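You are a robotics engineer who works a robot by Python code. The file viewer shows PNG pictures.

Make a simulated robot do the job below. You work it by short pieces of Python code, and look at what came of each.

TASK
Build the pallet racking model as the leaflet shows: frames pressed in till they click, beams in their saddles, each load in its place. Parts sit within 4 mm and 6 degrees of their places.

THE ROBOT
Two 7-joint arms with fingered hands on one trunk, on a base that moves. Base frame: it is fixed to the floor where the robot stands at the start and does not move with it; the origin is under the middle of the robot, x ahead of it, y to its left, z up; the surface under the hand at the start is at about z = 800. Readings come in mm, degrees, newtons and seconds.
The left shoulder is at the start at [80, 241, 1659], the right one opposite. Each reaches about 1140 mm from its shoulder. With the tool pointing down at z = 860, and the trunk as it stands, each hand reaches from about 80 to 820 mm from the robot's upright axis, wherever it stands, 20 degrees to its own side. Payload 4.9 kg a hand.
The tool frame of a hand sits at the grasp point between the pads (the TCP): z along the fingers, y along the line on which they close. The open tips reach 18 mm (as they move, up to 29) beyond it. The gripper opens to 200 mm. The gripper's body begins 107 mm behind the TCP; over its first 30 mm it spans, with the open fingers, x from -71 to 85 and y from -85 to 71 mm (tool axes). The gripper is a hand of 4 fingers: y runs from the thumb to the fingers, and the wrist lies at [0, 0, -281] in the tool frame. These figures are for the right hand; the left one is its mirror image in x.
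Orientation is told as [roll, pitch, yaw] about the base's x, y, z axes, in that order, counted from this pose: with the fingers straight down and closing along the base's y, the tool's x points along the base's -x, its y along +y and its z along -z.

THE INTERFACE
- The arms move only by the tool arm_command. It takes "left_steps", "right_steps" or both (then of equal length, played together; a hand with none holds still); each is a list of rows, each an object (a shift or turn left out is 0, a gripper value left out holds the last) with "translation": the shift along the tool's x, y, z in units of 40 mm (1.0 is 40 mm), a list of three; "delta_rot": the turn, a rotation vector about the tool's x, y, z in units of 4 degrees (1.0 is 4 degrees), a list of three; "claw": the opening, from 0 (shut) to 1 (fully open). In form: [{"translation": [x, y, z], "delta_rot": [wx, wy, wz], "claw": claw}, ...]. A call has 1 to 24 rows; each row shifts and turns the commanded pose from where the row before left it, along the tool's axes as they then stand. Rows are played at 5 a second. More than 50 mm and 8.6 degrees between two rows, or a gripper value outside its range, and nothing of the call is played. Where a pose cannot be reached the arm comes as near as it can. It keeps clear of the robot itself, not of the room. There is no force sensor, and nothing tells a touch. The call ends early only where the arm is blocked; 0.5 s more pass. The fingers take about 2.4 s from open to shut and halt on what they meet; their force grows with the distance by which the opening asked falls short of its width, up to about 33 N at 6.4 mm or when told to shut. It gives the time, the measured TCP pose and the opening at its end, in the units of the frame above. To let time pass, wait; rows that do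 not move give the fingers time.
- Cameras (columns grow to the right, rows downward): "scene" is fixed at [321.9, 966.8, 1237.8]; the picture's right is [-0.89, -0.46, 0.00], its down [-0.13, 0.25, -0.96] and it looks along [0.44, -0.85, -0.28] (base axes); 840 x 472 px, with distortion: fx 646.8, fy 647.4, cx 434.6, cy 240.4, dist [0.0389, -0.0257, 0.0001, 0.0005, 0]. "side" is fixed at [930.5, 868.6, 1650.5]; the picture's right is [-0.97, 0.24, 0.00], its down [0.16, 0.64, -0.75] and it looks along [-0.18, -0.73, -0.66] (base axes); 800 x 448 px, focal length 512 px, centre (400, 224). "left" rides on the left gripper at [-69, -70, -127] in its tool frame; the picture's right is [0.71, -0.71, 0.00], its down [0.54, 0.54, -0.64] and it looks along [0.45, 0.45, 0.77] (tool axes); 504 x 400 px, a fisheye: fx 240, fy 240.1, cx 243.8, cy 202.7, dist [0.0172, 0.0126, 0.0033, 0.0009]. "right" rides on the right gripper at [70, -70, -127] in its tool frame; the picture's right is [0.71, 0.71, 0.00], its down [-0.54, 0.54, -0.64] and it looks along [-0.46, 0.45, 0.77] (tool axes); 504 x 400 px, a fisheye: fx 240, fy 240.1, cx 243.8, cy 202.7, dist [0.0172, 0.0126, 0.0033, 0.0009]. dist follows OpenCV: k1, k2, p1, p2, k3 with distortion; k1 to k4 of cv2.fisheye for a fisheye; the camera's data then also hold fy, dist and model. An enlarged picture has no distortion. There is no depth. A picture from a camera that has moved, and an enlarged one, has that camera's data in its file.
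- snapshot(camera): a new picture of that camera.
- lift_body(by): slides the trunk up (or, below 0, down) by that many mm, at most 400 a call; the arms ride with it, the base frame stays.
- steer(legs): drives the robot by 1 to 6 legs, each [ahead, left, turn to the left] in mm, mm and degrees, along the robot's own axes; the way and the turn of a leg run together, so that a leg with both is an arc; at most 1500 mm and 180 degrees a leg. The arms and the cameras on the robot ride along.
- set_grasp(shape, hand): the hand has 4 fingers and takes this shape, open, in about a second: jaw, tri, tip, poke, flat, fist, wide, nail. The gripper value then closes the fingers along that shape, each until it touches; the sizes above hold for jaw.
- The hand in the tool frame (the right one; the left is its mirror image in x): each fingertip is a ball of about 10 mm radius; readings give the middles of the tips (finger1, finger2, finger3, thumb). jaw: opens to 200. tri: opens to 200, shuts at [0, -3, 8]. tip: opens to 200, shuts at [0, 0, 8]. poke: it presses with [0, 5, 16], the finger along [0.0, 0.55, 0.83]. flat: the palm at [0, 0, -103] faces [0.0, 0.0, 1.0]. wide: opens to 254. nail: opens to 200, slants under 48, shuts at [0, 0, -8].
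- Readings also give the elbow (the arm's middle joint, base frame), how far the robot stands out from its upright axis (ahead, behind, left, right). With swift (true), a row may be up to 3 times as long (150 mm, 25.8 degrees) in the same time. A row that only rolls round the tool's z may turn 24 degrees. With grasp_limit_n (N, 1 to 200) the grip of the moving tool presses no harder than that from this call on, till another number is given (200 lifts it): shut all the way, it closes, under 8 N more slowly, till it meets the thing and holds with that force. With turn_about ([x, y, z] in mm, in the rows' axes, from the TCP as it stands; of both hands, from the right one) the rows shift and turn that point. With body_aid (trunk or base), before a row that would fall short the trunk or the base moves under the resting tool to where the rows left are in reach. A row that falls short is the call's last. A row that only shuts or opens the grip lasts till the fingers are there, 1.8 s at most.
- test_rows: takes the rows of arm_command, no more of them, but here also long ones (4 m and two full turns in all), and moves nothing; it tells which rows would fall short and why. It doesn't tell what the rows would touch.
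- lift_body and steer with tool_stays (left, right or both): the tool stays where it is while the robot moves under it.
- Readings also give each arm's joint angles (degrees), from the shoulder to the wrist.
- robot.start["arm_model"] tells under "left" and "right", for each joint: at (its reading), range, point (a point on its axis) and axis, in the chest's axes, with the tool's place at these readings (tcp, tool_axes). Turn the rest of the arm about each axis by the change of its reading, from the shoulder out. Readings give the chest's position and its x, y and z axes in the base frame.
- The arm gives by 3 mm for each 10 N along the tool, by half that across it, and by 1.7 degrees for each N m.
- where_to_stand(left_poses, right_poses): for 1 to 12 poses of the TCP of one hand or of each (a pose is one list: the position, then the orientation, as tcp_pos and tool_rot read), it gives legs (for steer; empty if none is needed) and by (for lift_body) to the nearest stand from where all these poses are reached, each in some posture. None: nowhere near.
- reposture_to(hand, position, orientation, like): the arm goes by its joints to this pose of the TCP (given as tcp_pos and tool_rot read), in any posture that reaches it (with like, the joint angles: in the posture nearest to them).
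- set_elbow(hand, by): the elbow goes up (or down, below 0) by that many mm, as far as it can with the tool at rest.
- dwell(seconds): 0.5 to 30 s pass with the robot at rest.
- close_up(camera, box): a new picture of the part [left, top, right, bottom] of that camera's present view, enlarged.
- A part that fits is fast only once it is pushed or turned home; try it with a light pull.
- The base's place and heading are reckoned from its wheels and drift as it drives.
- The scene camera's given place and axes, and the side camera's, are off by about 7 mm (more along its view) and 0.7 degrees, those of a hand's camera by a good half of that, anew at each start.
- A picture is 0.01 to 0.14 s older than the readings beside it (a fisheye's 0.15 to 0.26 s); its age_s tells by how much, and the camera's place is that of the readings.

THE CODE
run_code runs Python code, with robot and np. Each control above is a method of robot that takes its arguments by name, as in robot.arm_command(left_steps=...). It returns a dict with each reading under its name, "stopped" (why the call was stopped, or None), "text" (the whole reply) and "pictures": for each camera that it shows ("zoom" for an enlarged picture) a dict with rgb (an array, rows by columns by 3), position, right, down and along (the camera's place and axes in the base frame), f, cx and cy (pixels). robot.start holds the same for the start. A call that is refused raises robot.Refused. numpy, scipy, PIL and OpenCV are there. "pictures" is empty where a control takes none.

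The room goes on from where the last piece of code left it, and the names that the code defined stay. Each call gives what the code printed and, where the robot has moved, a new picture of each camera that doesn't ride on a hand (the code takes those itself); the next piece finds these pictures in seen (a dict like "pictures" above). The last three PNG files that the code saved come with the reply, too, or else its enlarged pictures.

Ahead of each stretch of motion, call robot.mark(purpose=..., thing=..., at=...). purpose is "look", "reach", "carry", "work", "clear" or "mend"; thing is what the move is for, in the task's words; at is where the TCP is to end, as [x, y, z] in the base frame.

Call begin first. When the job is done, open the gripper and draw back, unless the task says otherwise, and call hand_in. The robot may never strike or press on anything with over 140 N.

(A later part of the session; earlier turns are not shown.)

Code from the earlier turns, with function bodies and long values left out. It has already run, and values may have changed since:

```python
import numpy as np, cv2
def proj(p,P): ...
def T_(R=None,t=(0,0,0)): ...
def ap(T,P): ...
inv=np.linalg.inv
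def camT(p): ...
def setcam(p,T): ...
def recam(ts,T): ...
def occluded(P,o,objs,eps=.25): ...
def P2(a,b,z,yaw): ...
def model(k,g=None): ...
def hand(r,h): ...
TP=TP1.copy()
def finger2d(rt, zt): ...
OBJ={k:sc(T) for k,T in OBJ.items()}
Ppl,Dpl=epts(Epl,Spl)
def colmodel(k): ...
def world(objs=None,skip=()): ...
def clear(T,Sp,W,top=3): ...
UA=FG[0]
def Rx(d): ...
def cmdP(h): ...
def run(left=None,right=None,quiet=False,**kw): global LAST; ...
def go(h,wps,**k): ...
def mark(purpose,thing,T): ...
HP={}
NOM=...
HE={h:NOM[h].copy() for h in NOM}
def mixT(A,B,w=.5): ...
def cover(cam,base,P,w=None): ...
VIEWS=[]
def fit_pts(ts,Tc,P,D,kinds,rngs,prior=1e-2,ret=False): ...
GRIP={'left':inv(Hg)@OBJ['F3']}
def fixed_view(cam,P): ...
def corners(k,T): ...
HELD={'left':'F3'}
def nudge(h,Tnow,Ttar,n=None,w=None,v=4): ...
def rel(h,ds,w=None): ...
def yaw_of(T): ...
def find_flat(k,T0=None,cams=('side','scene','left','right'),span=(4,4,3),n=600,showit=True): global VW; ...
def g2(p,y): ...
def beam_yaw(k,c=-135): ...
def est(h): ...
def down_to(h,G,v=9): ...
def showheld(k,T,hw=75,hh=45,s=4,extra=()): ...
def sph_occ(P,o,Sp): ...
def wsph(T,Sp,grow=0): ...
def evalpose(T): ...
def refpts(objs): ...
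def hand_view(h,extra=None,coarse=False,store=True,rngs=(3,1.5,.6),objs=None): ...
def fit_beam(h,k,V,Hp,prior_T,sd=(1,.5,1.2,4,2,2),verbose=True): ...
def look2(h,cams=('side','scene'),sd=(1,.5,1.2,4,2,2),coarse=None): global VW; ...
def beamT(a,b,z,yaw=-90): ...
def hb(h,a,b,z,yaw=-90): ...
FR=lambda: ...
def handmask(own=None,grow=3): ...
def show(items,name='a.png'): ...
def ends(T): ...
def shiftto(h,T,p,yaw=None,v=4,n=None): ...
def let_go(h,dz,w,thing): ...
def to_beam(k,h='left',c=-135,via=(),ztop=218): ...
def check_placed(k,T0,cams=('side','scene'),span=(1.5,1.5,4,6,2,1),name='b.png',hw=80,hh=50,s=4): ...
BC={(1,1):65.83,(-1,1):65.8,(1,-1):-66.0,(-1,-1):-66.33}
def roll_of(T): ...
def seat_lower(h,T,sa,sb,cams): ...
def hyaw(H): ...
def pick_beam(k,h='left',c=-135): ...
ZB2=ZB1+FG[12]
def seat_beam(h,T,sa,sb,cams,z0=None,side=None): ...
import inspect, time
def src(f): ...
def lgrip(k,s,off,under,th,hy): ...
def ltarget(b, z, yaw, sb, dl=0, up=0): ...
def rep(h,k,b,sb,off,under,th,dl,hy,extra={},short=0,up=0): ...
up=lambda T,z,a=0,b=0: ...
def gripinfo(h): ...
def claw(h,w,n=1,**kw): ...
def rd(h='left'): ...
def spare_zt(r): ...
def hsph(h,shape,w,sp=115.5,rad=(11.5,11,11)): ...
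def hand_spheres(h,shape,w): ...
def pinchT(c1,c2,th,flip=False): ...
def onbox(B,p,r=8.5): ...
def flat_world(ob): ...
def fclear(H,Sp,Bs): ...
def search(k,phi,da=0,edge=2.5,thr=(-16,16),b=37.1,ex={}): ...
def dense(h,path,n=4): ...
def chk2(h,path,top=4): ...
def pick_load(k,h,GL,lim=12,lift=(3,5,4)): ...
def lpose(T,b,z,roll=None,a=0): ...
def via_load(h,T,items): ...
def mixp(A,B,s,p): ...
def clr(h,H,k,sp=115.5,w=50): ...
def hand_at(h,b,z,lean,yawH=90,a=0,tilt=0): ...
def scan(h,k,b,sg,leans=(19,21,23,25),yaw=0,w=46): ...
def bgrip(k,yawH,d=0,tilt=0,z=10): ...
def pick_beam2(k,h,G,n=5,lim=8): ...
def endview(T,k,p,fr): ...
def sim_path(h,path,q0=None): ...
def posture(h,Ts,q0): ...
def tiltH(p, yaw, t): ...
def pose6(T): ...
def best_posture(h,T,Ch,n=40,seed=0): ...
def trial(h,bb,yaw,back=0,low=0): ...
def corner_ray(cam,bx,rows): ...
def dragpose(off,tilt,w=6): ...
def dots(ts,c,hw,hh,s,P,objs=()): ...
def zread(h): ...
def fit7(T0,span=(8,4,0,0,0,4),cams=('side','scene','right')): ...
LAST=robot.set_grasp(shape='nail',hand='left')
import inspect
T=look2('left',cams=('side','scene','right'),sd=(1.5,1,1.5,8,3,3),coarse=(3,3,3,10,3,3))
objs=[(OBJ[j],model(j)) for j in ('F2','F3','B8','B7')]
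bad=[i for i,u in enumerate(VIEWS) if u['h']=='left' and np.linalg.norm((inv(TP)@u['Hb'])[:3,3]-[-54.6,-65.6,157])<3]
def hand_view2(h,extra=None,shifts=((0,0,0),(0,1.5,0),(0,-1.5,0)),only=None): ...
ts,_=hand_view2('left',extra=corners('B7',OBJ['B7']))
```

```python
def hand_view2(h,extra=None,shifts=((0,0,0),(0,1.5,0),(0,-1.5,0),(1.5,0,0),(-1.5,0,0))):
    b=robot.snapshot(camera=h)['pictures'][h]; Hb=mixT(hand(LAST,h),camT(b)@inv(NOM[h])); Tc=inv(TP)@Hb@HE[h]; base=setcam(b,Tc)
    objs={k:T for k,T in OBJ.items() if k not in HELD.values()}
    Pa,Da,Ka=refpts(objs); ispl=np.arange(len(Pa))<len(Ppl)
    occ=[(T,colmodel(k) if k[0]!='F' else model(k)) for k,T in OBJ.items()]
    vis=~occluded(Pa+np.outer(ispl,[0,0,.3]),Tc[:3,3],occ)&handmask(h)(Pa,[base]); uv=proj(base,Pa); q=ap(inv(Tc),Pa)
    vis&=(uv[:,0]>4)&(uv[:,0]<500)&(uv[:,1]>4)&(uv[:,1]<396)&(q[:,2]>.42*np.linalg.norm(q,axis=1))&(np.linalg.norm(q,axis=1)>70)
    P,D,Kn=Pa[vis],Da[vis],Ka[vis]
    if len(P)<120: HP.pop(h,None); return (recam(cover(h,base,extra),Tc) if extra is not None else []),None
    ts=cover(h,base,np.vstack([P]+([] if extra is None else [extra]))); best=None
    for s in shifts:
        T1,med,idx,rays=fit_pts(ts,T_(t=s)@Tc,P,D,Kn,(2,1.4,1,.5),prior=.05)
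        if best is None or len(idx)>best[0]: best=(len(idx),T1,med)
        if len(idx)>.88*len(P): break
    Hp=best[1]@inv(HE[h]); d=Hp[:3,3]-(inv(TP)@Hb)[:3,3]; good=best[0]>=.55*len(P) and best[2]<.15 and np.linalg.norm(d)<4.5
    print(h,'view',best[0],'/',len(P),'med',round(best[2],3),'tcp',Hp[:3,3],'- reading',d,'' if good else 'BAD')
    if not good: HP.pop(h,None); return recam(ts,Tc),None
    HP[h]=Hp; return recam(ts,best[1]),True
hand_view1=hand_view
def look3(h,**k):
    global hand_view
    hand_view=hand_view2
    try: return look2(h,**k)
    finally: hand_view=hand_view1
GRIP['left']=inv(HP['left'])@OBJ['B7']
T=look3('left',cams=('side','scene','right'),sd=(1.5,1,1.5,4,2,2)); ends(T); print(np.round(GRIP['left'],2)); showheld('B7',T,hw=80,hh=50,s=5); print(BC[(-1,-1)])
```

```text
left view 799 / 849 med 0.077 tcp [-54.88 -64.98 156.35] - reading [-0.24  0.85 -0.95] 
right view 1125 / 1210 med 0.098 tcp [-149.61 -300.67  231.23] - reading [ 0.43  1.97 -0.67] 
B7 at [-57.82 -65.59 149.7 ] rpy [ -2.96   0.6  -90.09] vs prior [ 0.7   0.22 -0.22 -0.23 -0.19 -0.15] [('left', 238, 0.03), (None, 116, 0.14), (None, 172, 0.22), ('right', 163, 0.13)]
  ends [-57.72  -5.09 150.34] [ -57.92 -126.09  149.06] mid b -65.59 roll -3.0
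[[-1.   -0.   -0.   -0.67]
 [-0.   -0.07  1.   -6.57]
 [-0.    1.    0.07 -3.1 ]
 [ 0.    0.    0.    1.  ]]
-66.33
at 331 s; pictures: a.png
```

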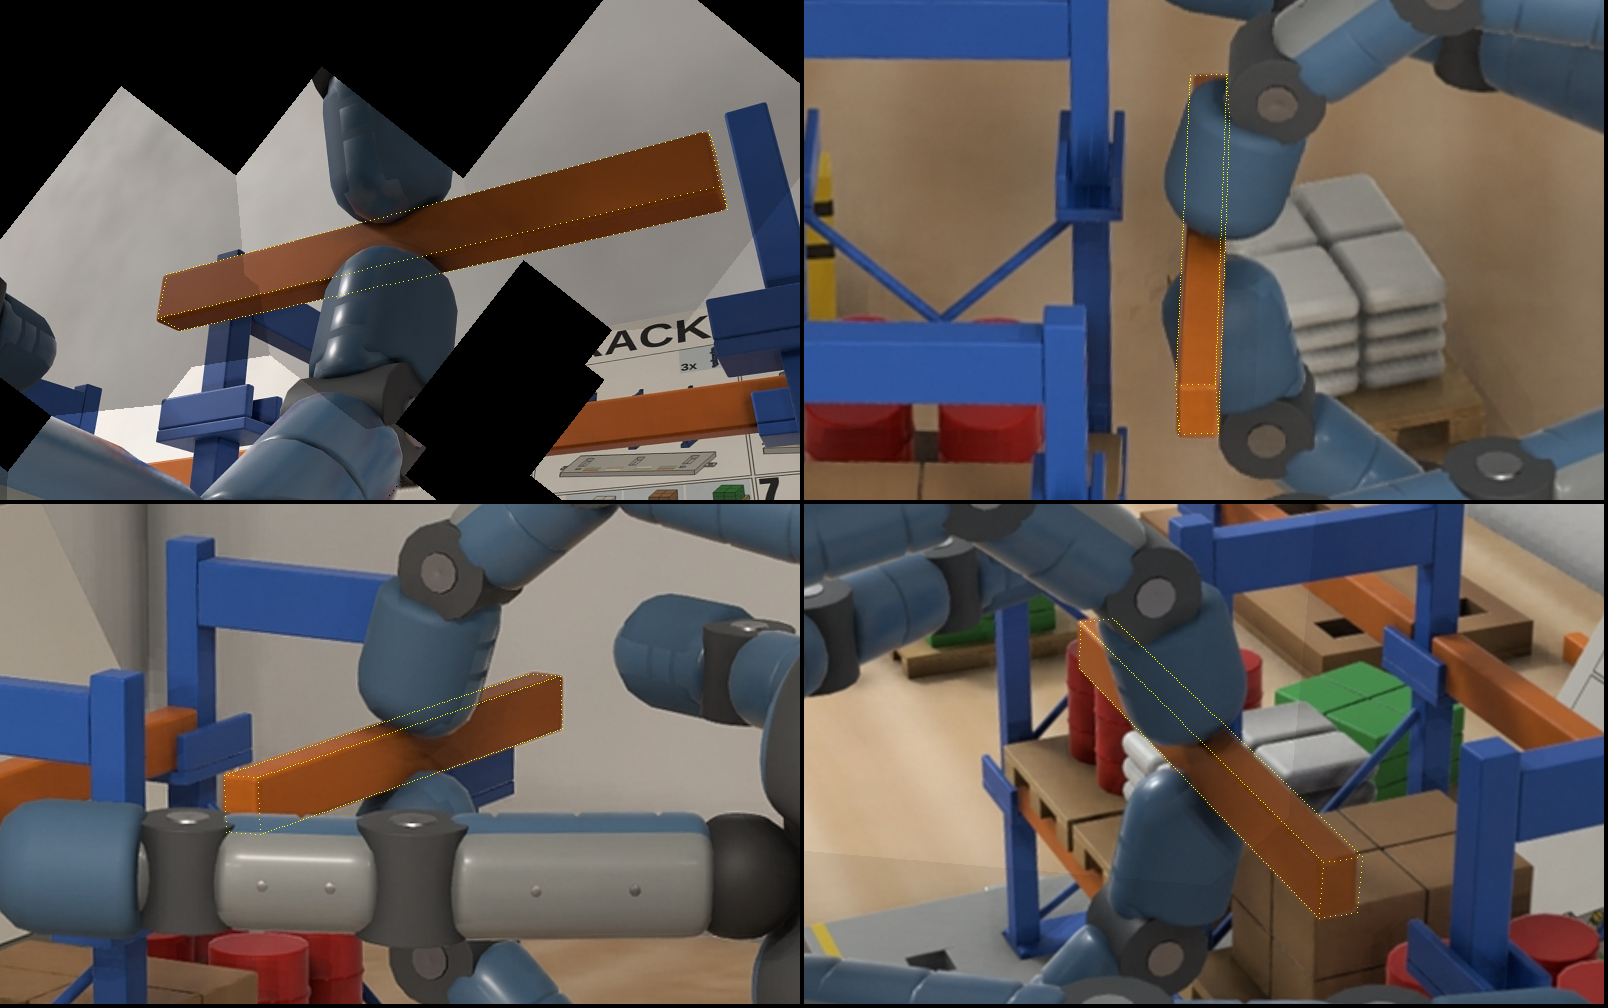

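```python
h='left'; b=BC[(-1,-1)]; z0=ZB2
Tt=P2(-UA-11,b,z0+11,-90)@T_(Rx(roll_of(T)*.3))
Hf=P2(-UA,b,z0+.3,-90)@T_(Rx(roll_of(T)*.3))@inv(GRIP[h])
print(np.round(Hf,2))
for w in (9,20): print(w,clear(Hf,hsph(h,'nail',w,121),world(skip=('B7',)),3))
pl=nudge(h,T,Tt,v=6); run(left=pl); time.sleep(1)
T=look3(h,cams=('side','scene','right'),sd=(.3,.3,.3,1,.4,.4)); L=ends(T); showheld('B7',T,hw=80,hh=50,s=5)
```

```text
[[ -0.    -0.06   1.   -29.76]
 [  1.     0.     0.   -65.65]
 [ -0.     1.     0.06 139.25]
 [  0.     0.     0.     1.  ]]
9 [(-1.8, 'N2', 3.5), (2.3, 'R1', 3.5), (18.9, 'F3', 2.0)]
20 [(-3.6, 'N2', 3.5), (-0.2, 'R1', 3.5), (18.9, 'F3', 2.0)]
t 331.8 rows 3
left tcp [-41.63 -66.4  149.  ] rpy [ 93.31   0.18 -89.81] err [-0.87  0.11 -1.27] [0.03 0.2  0.33] w 8.6 q [-44.0, 10.0, -35.0, 73.0, -90.0, -79.0, 100.0] elbow [-413.  327.  242.]
left view 795 / 837 med 0.069 tcp [-40.94 -66.23 150.06] - reading [0.27 0.69 0.  ] 
right view 1169 / 1263 med 0.096 tcp [-149.8  -300.64  231.29] - reading [ 0.27  2.11 -0.61] 
B7 at [-43.7  -66.95 143.27] rpy [ -0.76   0.02 -89.8 ] vs prior [ 0.04 -0.08 -0.04  0.2  -0.17  0.27] [('left', 240, 0.04), (None, 153, 0.17), (None, 189, 0.32), ('right', 168, 0.25)]
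  ends [-43.91  -6.45 143.29] [ -43.49 -127.45  143.26] mid b -66.95 roll -0.8
at 332 s; pictures: scene, side, a.png
```

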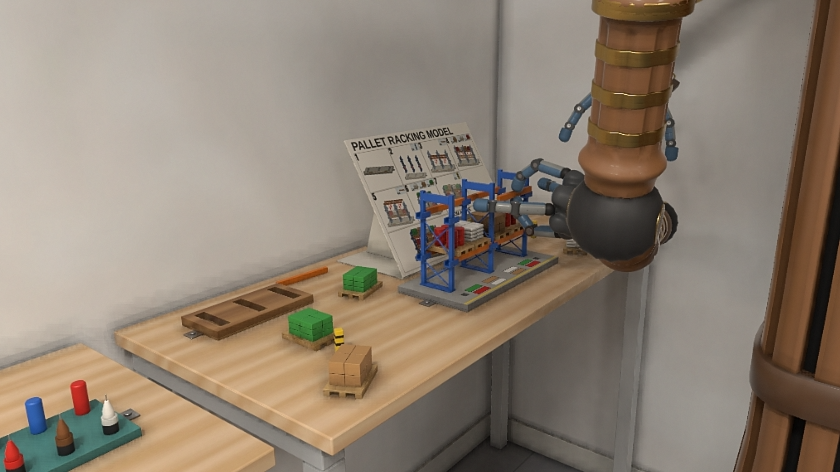

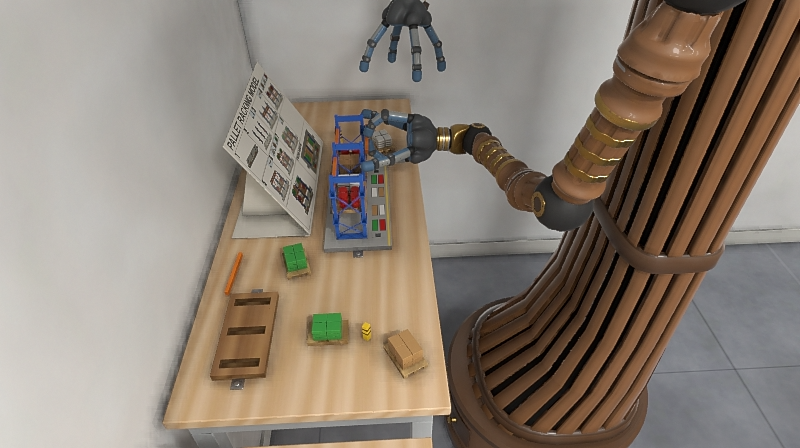

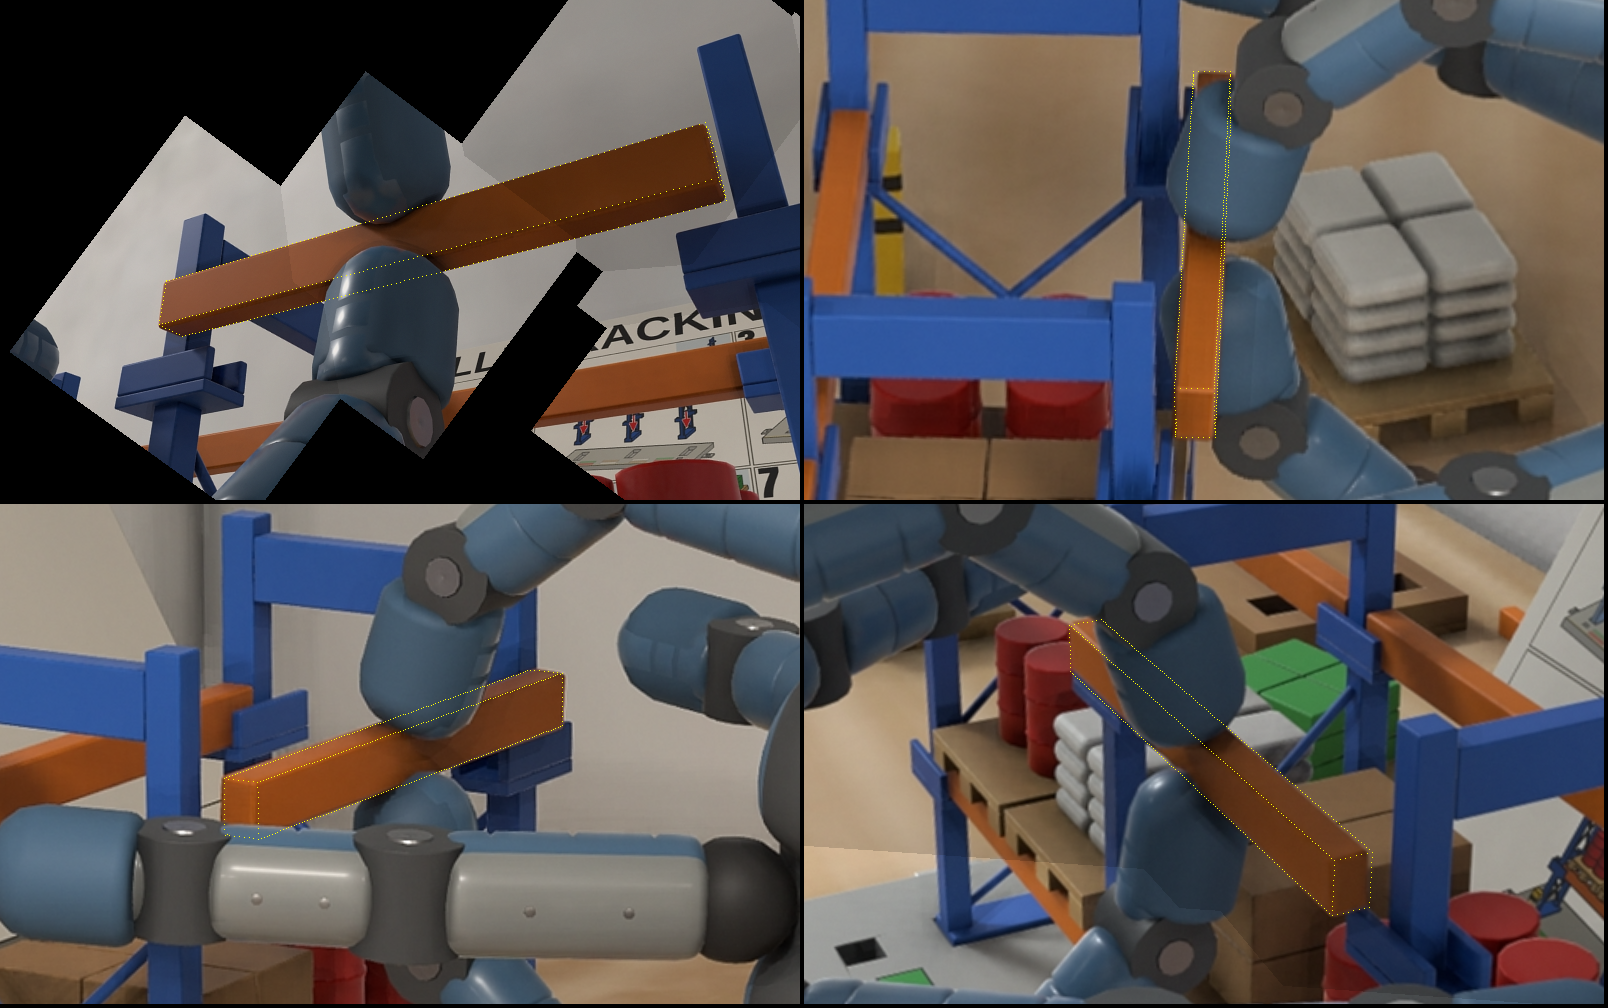

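```python
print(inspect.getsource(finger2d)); print(LAST['left_fingertips'])
def nsph(h,w,zt,sp=121,rad=(11.5,11,11)):
    out=[]
    for i,d in enumerate(([1,0],[0,1],[-1,0],[0,-1])):
        P=finger2d(sp,spare_zt(sp)) if i%2==0 else finger2d(w/2+9,zt)
        for j,n in enumerate((18,12,7)):
            for s in np.linspace(0,1,n):
                p=P[j]*(1-s)+P[j+1]*s; out.append([d[0]*p[0],d[1]*p[0],p[1],rad[j] if (j<2 or s<.7) else 9.5,i+(.5 if j==2 else 0)])
    return np.array(out)
print(finger2d(13.3,-8.6))
for w in (8.6,20): print(w,clear(Hf,nsph(h,w,-8.6),world(skip=('B7',)),4))
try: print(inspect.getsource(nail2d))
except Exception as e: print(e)
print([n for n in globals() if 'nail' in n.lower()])
show([(fixed_view('scene',np.array([[a,b_,z] for a in(-110,0) for b_ in(-100,-30) for z in(70,170)],float)),(-55,-66,125),60,50,9,[])])
```

```text
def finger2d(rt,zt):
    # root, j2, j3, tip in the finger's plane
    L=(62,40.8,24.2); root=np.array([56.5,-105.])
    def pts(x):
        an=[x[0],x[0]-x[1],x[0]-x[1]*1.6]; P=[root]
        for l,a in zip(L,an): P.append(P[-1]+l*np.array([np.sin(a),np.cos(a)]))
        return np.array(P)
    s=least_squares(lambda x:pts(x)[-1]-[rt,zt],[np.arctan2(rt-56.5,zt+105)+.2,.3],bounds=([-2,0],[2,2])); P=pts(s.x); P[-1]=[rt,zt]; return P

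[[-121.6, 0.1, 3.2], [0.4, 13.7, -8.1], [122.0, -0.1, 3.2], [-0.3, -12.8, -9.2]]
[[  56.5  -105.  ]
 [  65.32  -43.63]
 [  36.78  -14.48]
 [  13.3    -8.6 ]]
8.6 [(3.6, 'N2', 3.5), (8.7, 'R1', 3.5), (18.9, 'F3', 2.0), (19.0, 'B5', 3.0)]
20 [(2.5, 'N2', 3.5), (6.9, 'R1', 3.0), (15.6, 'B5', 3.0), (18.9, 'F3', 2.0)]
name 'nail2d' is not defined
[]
at 332 s; pictures: a.png
```

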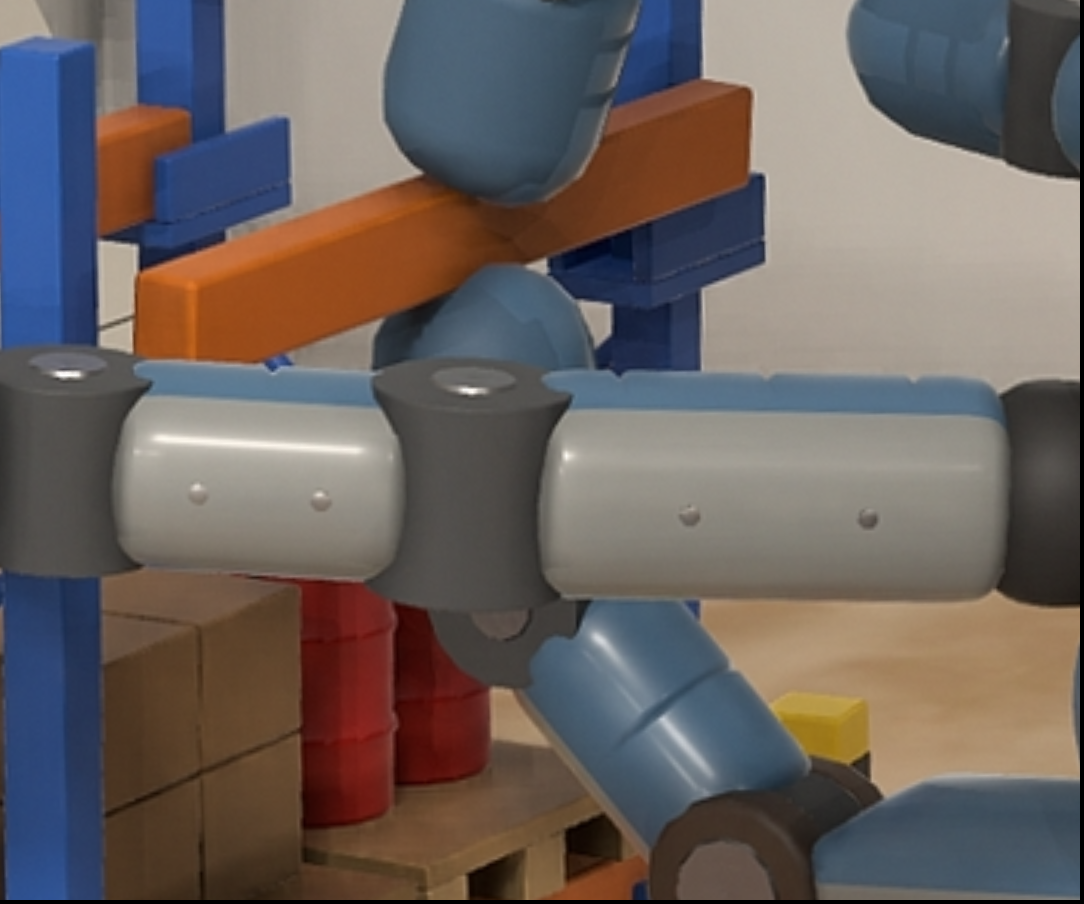

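```python
T0=T.copy(); T0[1,3]=b+(T[1,3]-b)*.8
run(left=shiftto(h,T0,(-UA,b,z0+9.8),-90),quiet=True); time.sleep(1)
T=look3(h,cams=('side','scene','right'),sd=(.1,.1,.1,.4,.15,.15)); L=ends(T)
o=[(T,model('B7'))]
show([(VW['left'][0],(-32,-128,140),22,20,14,o),(VW['left'][0],(-32,-4,140),22,20,14,o),(VW['side'][0],(-32,-126,142),22,20,14,o),(VW['side'][0],(-32,-6,142),22,20,14,o),(VW['right'][0],(-32,-128,142),22,20,14,o),(VW['scene'][0],(-32,-126,142),22,20,14,o)])
```

```text
left view 778 / 817 med 0.083 tcp [-30.2  -66.03 149.32] - reading [-0.27  0.96 -0.08] 
right view 1138 / 1213 med 0.101 tcp [-149.83 -300.76  231.26] - reading [ 0.21  1.89 -0.64] 
B7 at [-32.89 -66.72 142.56] rpy [ -0.83   0.23 -89.93] vs prior [ 0.    0.07  0.02 -0.03  0.21 -0.13] [('left', 227, 0.03), (None, 78, 0.09), (None, 186, 0.15), ('right', 149, 0.19)]
  ends [-32.97  -6.22 142.8 ] [ -32.82 -127.22  142.32] mid b -66.72 roll -0.8
at 333 s; pictures: scene, side, a.png
```

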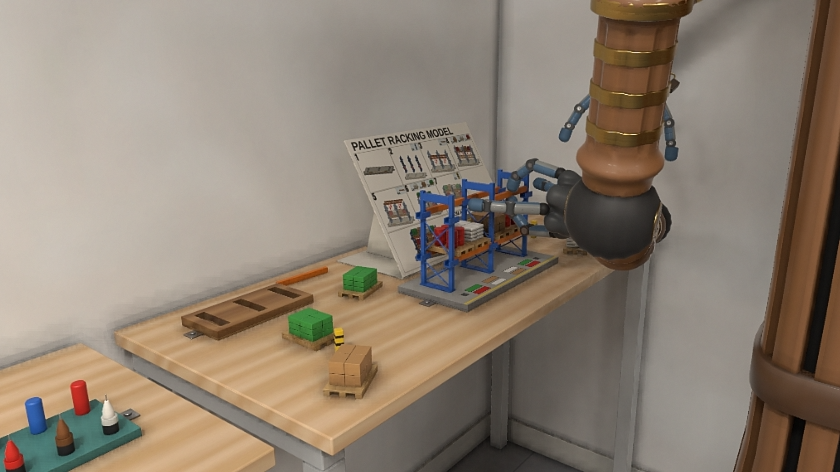

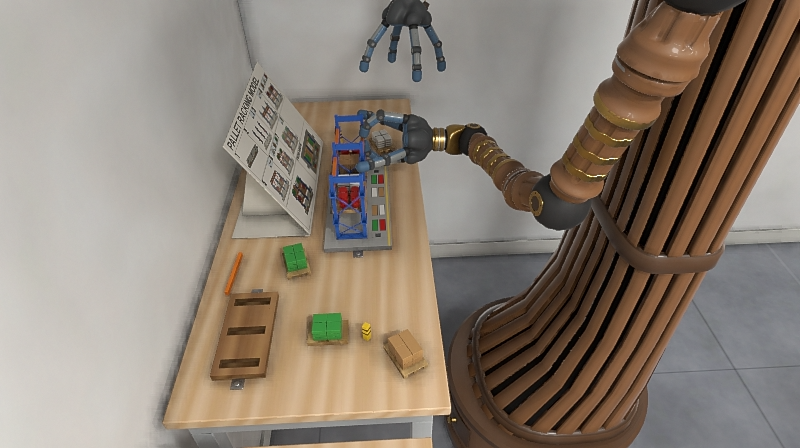

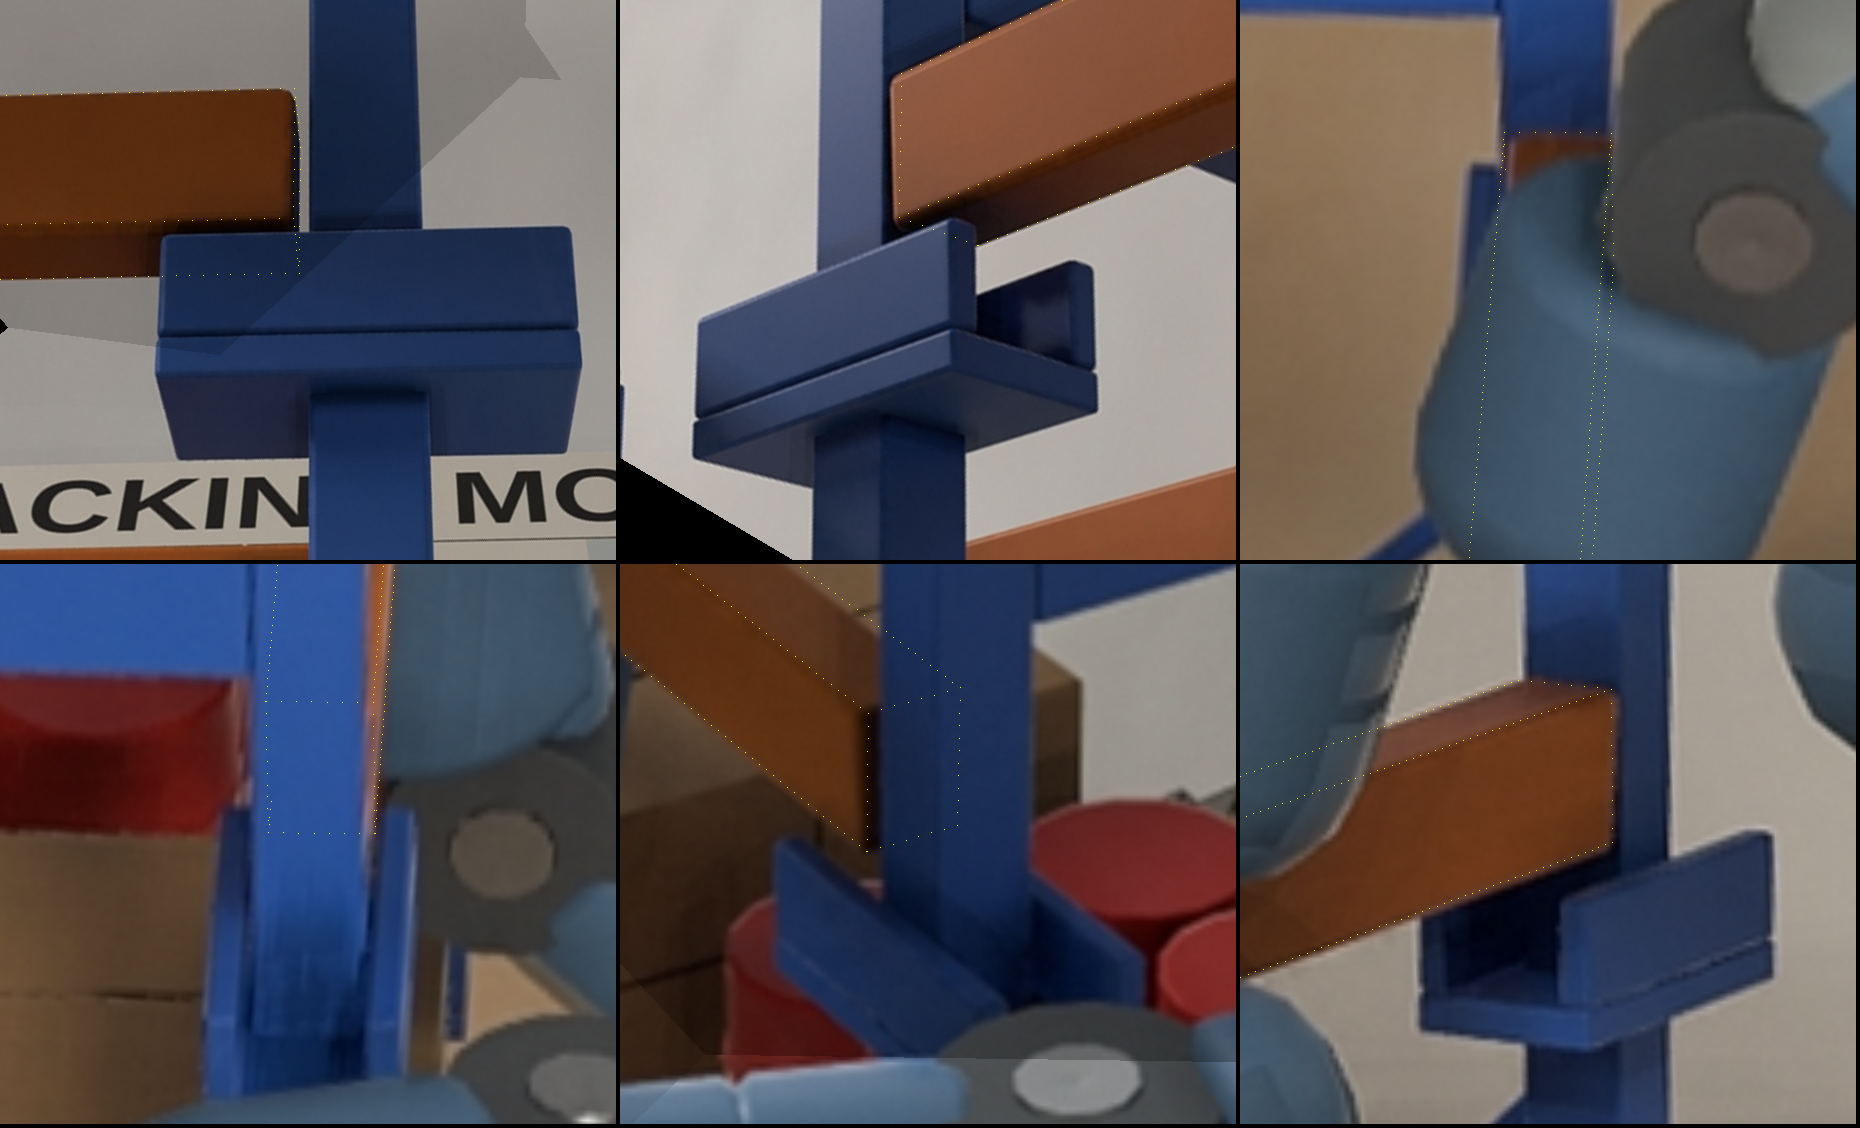

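```python
d=T[2,3]-(z0+.5)
run(left=rel(h,[(.4,.2,-1.6),(.05,.1,-2.5),(0,0,-(d-4.1)/2),(0,0,-(d-4.1)/2)])); time.sleep(1)
T=look3(h,cams=('side','scene','right'),sd=(.3,.3,2,2,1.5,.3)); L=ends(T)
o=[(T,model('B7'))]
show([(VW['left'][0],(-32,-128,140),22,20,14,o),(VW['left'][0],(-32,-4,140),22,20,14,o),(VW['right'][0],(-32,-66,125),44,40,7,[(OBJ['N2'],model('N2'))]),(VW['scene'][0],(-32,-6,142),22,20,14,o),(VW['right'][0],(-32,-128,142),22,20,14,o),(VW['scene'][0],(-32,-126,142),22,20,14,o)])
```

```text
t 334.2 rows 4
left tcp [-31.17 -66.26 140.1 ] rpy [ 93.31   0.28 -89.91] err [-2.11 -0.54  0.96] [0.03 0.29 0.43] w 7.4 q [-44.0, 11.0, -35.0, 70.0, -90.0, -78.0, 102.0] elbow [-402.  326.  241.]
left view 881 / 946 med 0.066 tcp [-30.84 -65.41 140.58] - reading [0.18 1.42 0.76] 
right view 1188 / 1286 med 0.105 tcp [-150.31 -300.51  231.43] - reading [-0.24  2.24 -0.32] 
B7 at [-32.22 -66.02 133.74] rpy [  2.64   0.92 -89.7 ] vs prior [ 0.03  0.78 -0.07  3.43  0.69  0.26] [('left', 182, 0.06), (None, 93, 0.09), (None, 160, 0.16), ('right', 64, 0.34)]
  ends [-32.53  -5.53 134.7 ] [ -31.91 -126.51  132.77] mid b -66.02 roll 2.6
at 334 s; pictures: scene, side, a.png
```

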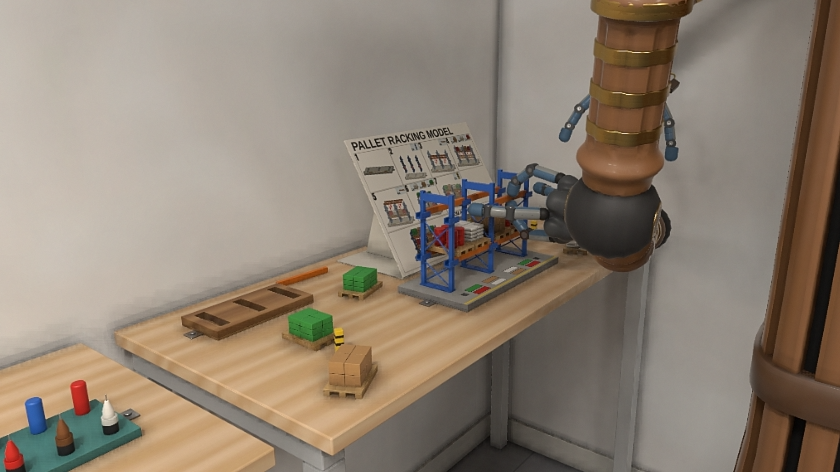

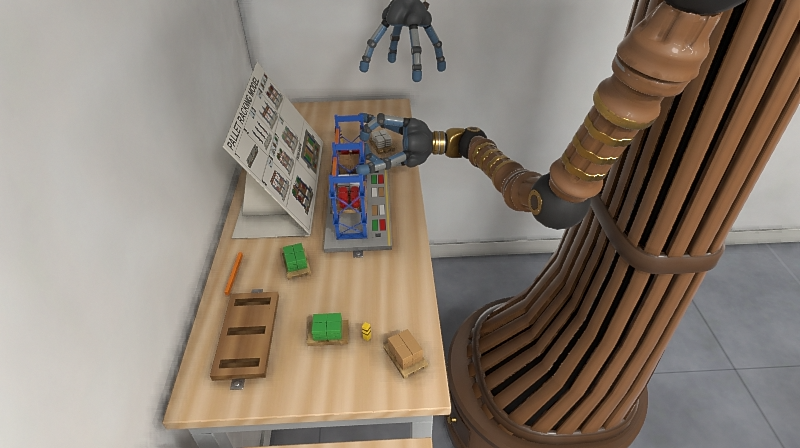

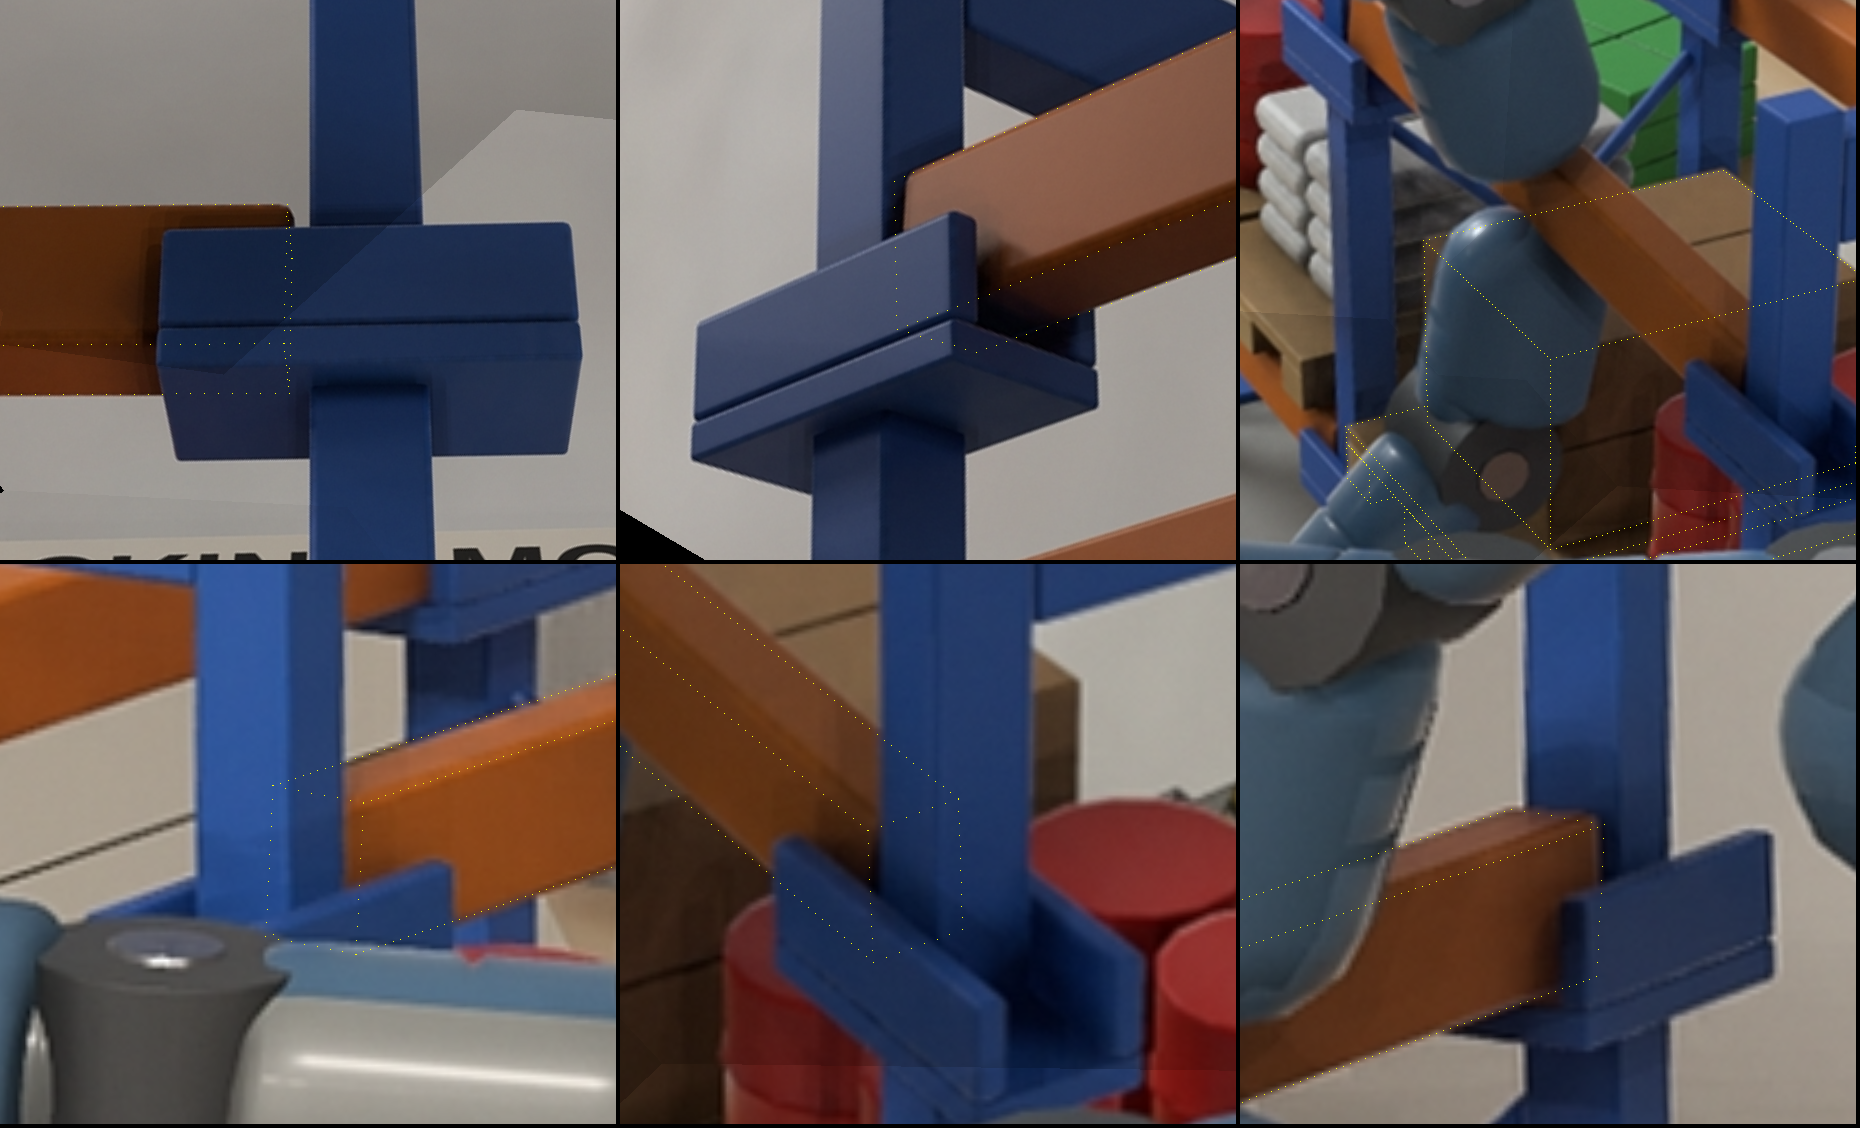

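```python
Hb_=up(cmdP(h),2,-62,0)
mark('clear','upper beam, front right',Hb_)
pl=rel(h,[(0,0,-.5),(0,0,0),(0,0,0)],w=21); run(left=pl,quiet=True); rd(h); HELD[h]=None
T=check_placed('B7',P2(-UA,b,ZB2,-90),cams=('side','scene','right'),span=(1,1,1.5,3,1,.5)); ends(T)
```

```text
t 335.9 w 21.7 gap 20.3 z -8.6 spare -145.0 145.1
right view 1160 / 1230 med 0.1 tcp [-149.74 -300.74  231.27] - reading [ 0.3   1.91 -0.68] 
B7 at [-32.33 -65.39 132.4 ] rpy [  1.64  -0.23 -90.42] moved [-0.09 -0.24 -0.01 -0.18 -2.31 -0.45] [(83, 0.25), (148, 0.06), (129, 0.06)]
  ends [-31.89  -4.89 132.16] [ -32.78 -125.88  132.64] mid b -65.39 roll 1.6
at 336 s; pictures: scene, side, b.png
```

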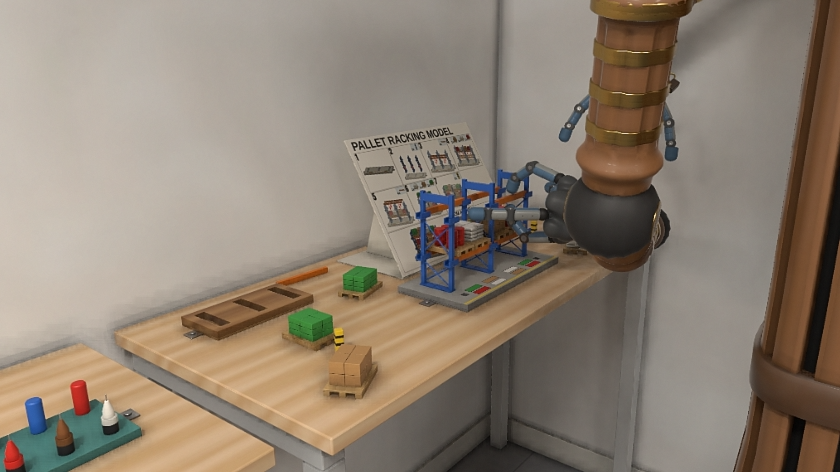

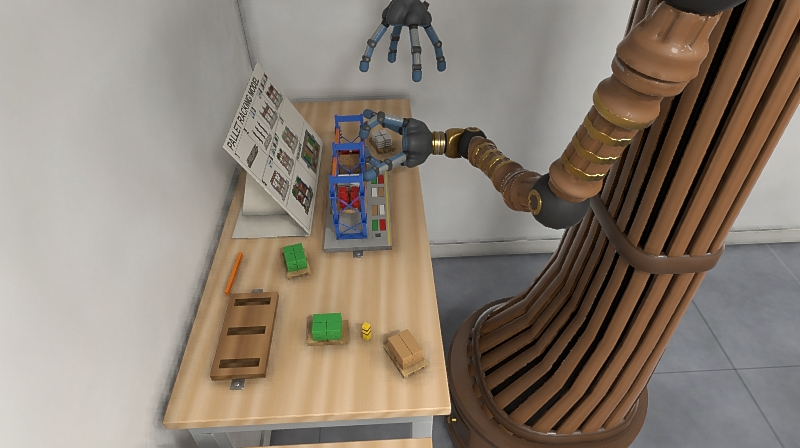

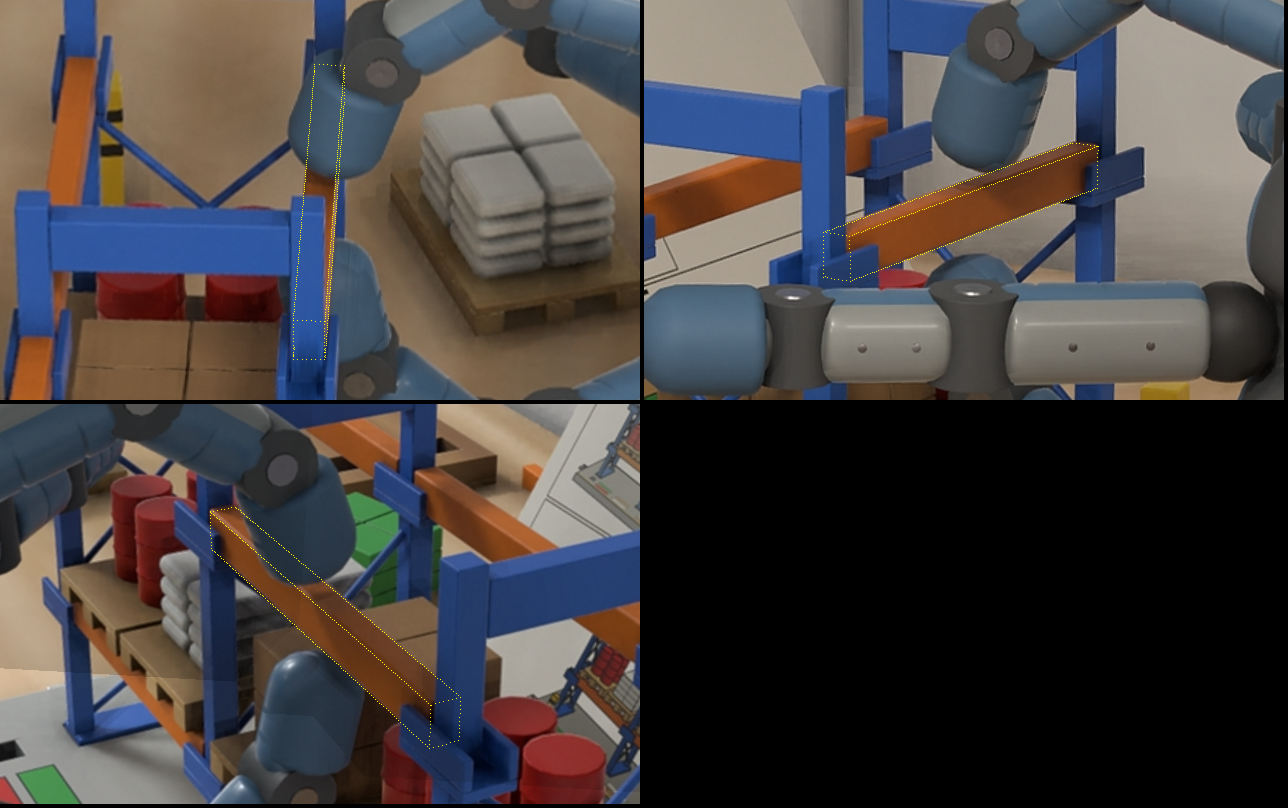

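```python
OBJ['B7']=P2(-UA,-65.6,ZB2,-90)
Hb_=up(cmdP(h),0,-66,0)
pl=go(h,[(up(cmdP(h),0,-14,0),None,7,0),(Hb_,None,18,0)]); print(len(pl))
run(left=pl)
```

```text
6
t 337.6 rows 6
left tcp [-94.55 -65.3  139.69] rpy [ 93.41  -0.02 -90.11] err [0.52 0.42 1.05] [-0.07  0.11  0.12] w 21.7 q [-48.0, 8.0, -37.0, 73.0, -90.0, -84.0, 101.0] elbow [-426.  332.  238.]
at 338 s; pictures: scene, side
```

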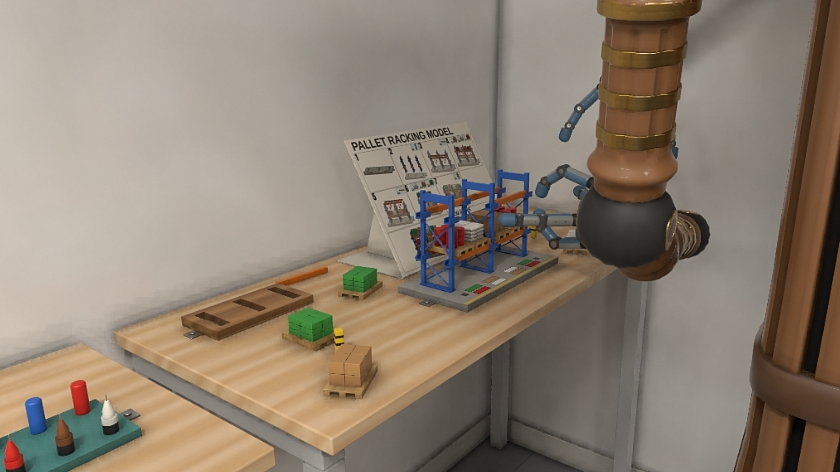

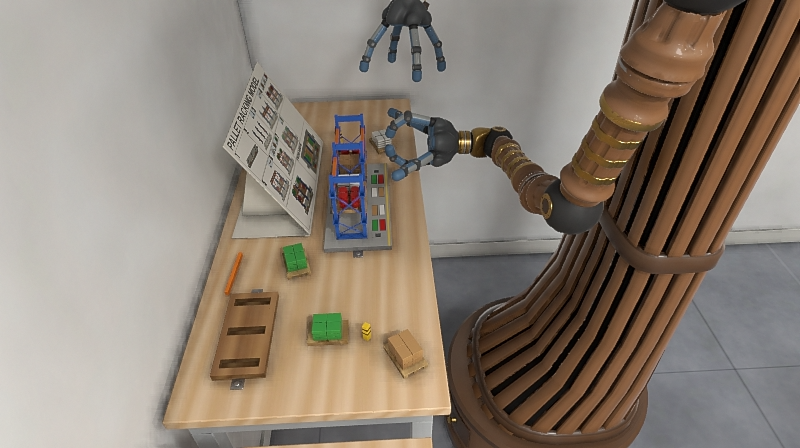

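```python
hand_view=hand_view2
for k in ('N2','R1'):
    T=check_placed(k,OBJ[k],cams=('side','scene','right','left'),span=(1.5,1.5,.3,.3,.3,2),name='b%s.png'%k); 
hand_view=hand_view1
T=find_flat('B3',cams=('side','scene'),span=(2,2,2)); print(yaw_of(T))
G=bgrip('B3',-139,0,-1.5,9.5); print(np.round(G,2)); print(clear(G,hsph('left','jaw',34),world(skip=('B3',)),4))
```

```text
right view 1346 / 1462 med 0.106 tcp [-149.8  -300.75  231.36] - reading [ 0.18  1.98 -0.53] 
left view 880 / 1092 med 0.058 tcp [-95.57 -65.2  138.76] - reading [-0.85  1.03 -0.72] 
N2 at [ -0.45 -36.85  64.31] rpy [ 0.01 -0.24  0.12] moved [ 0.05  0.09  0.11 -0.13  0.   -0.24] [(194, 0.13), (229, 0.14), (242, 0.16), (427, 0.07)]
right view 1372 / 1463 med 0.108 tcp [-149.8  -300.76  231.35] - reading [ 0.18  1.97 -0.55] 
left view 899 / 1080 med 0.063 tcp [-95.56 -65.19 138.78] - reading [-0.84  1.04 -0.7 ] 
R1 at [  1.43 -95.58  64.23] rpy [ 0.12 -0.25 -0.46] moved [ 0.06  0.06  0.03  0.14 -0.15 -0.32] [(104, 0.18), (86, 0.1), (218, 0.21), (551, 0.08)]
B3 at [263.89 229.16 -13.77] rpy [  0.     0.   -93.96] moved [-0.02  0.11 -0.03] [(203, 0.05), (186, 0.19)]
  shift [-0.31  0.36  0.  ] 0.09
-93.95878776475931
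[[  0.75   0.66   0.03 263.68]
 [  0.66  -0.75  -0.   229.18]
 [  0.02   0.02  -1.     3.73]
 [  0.     0.     0.     1.  ]]
[(-0.0, 'table', 2.5), (8.3, 'wall', 4.0), (25.4, 'holder', 3.0), (50.7, 'G1', 2.0)]
at 338 s; pictures: bN2.png, bR1.png, a.png
```

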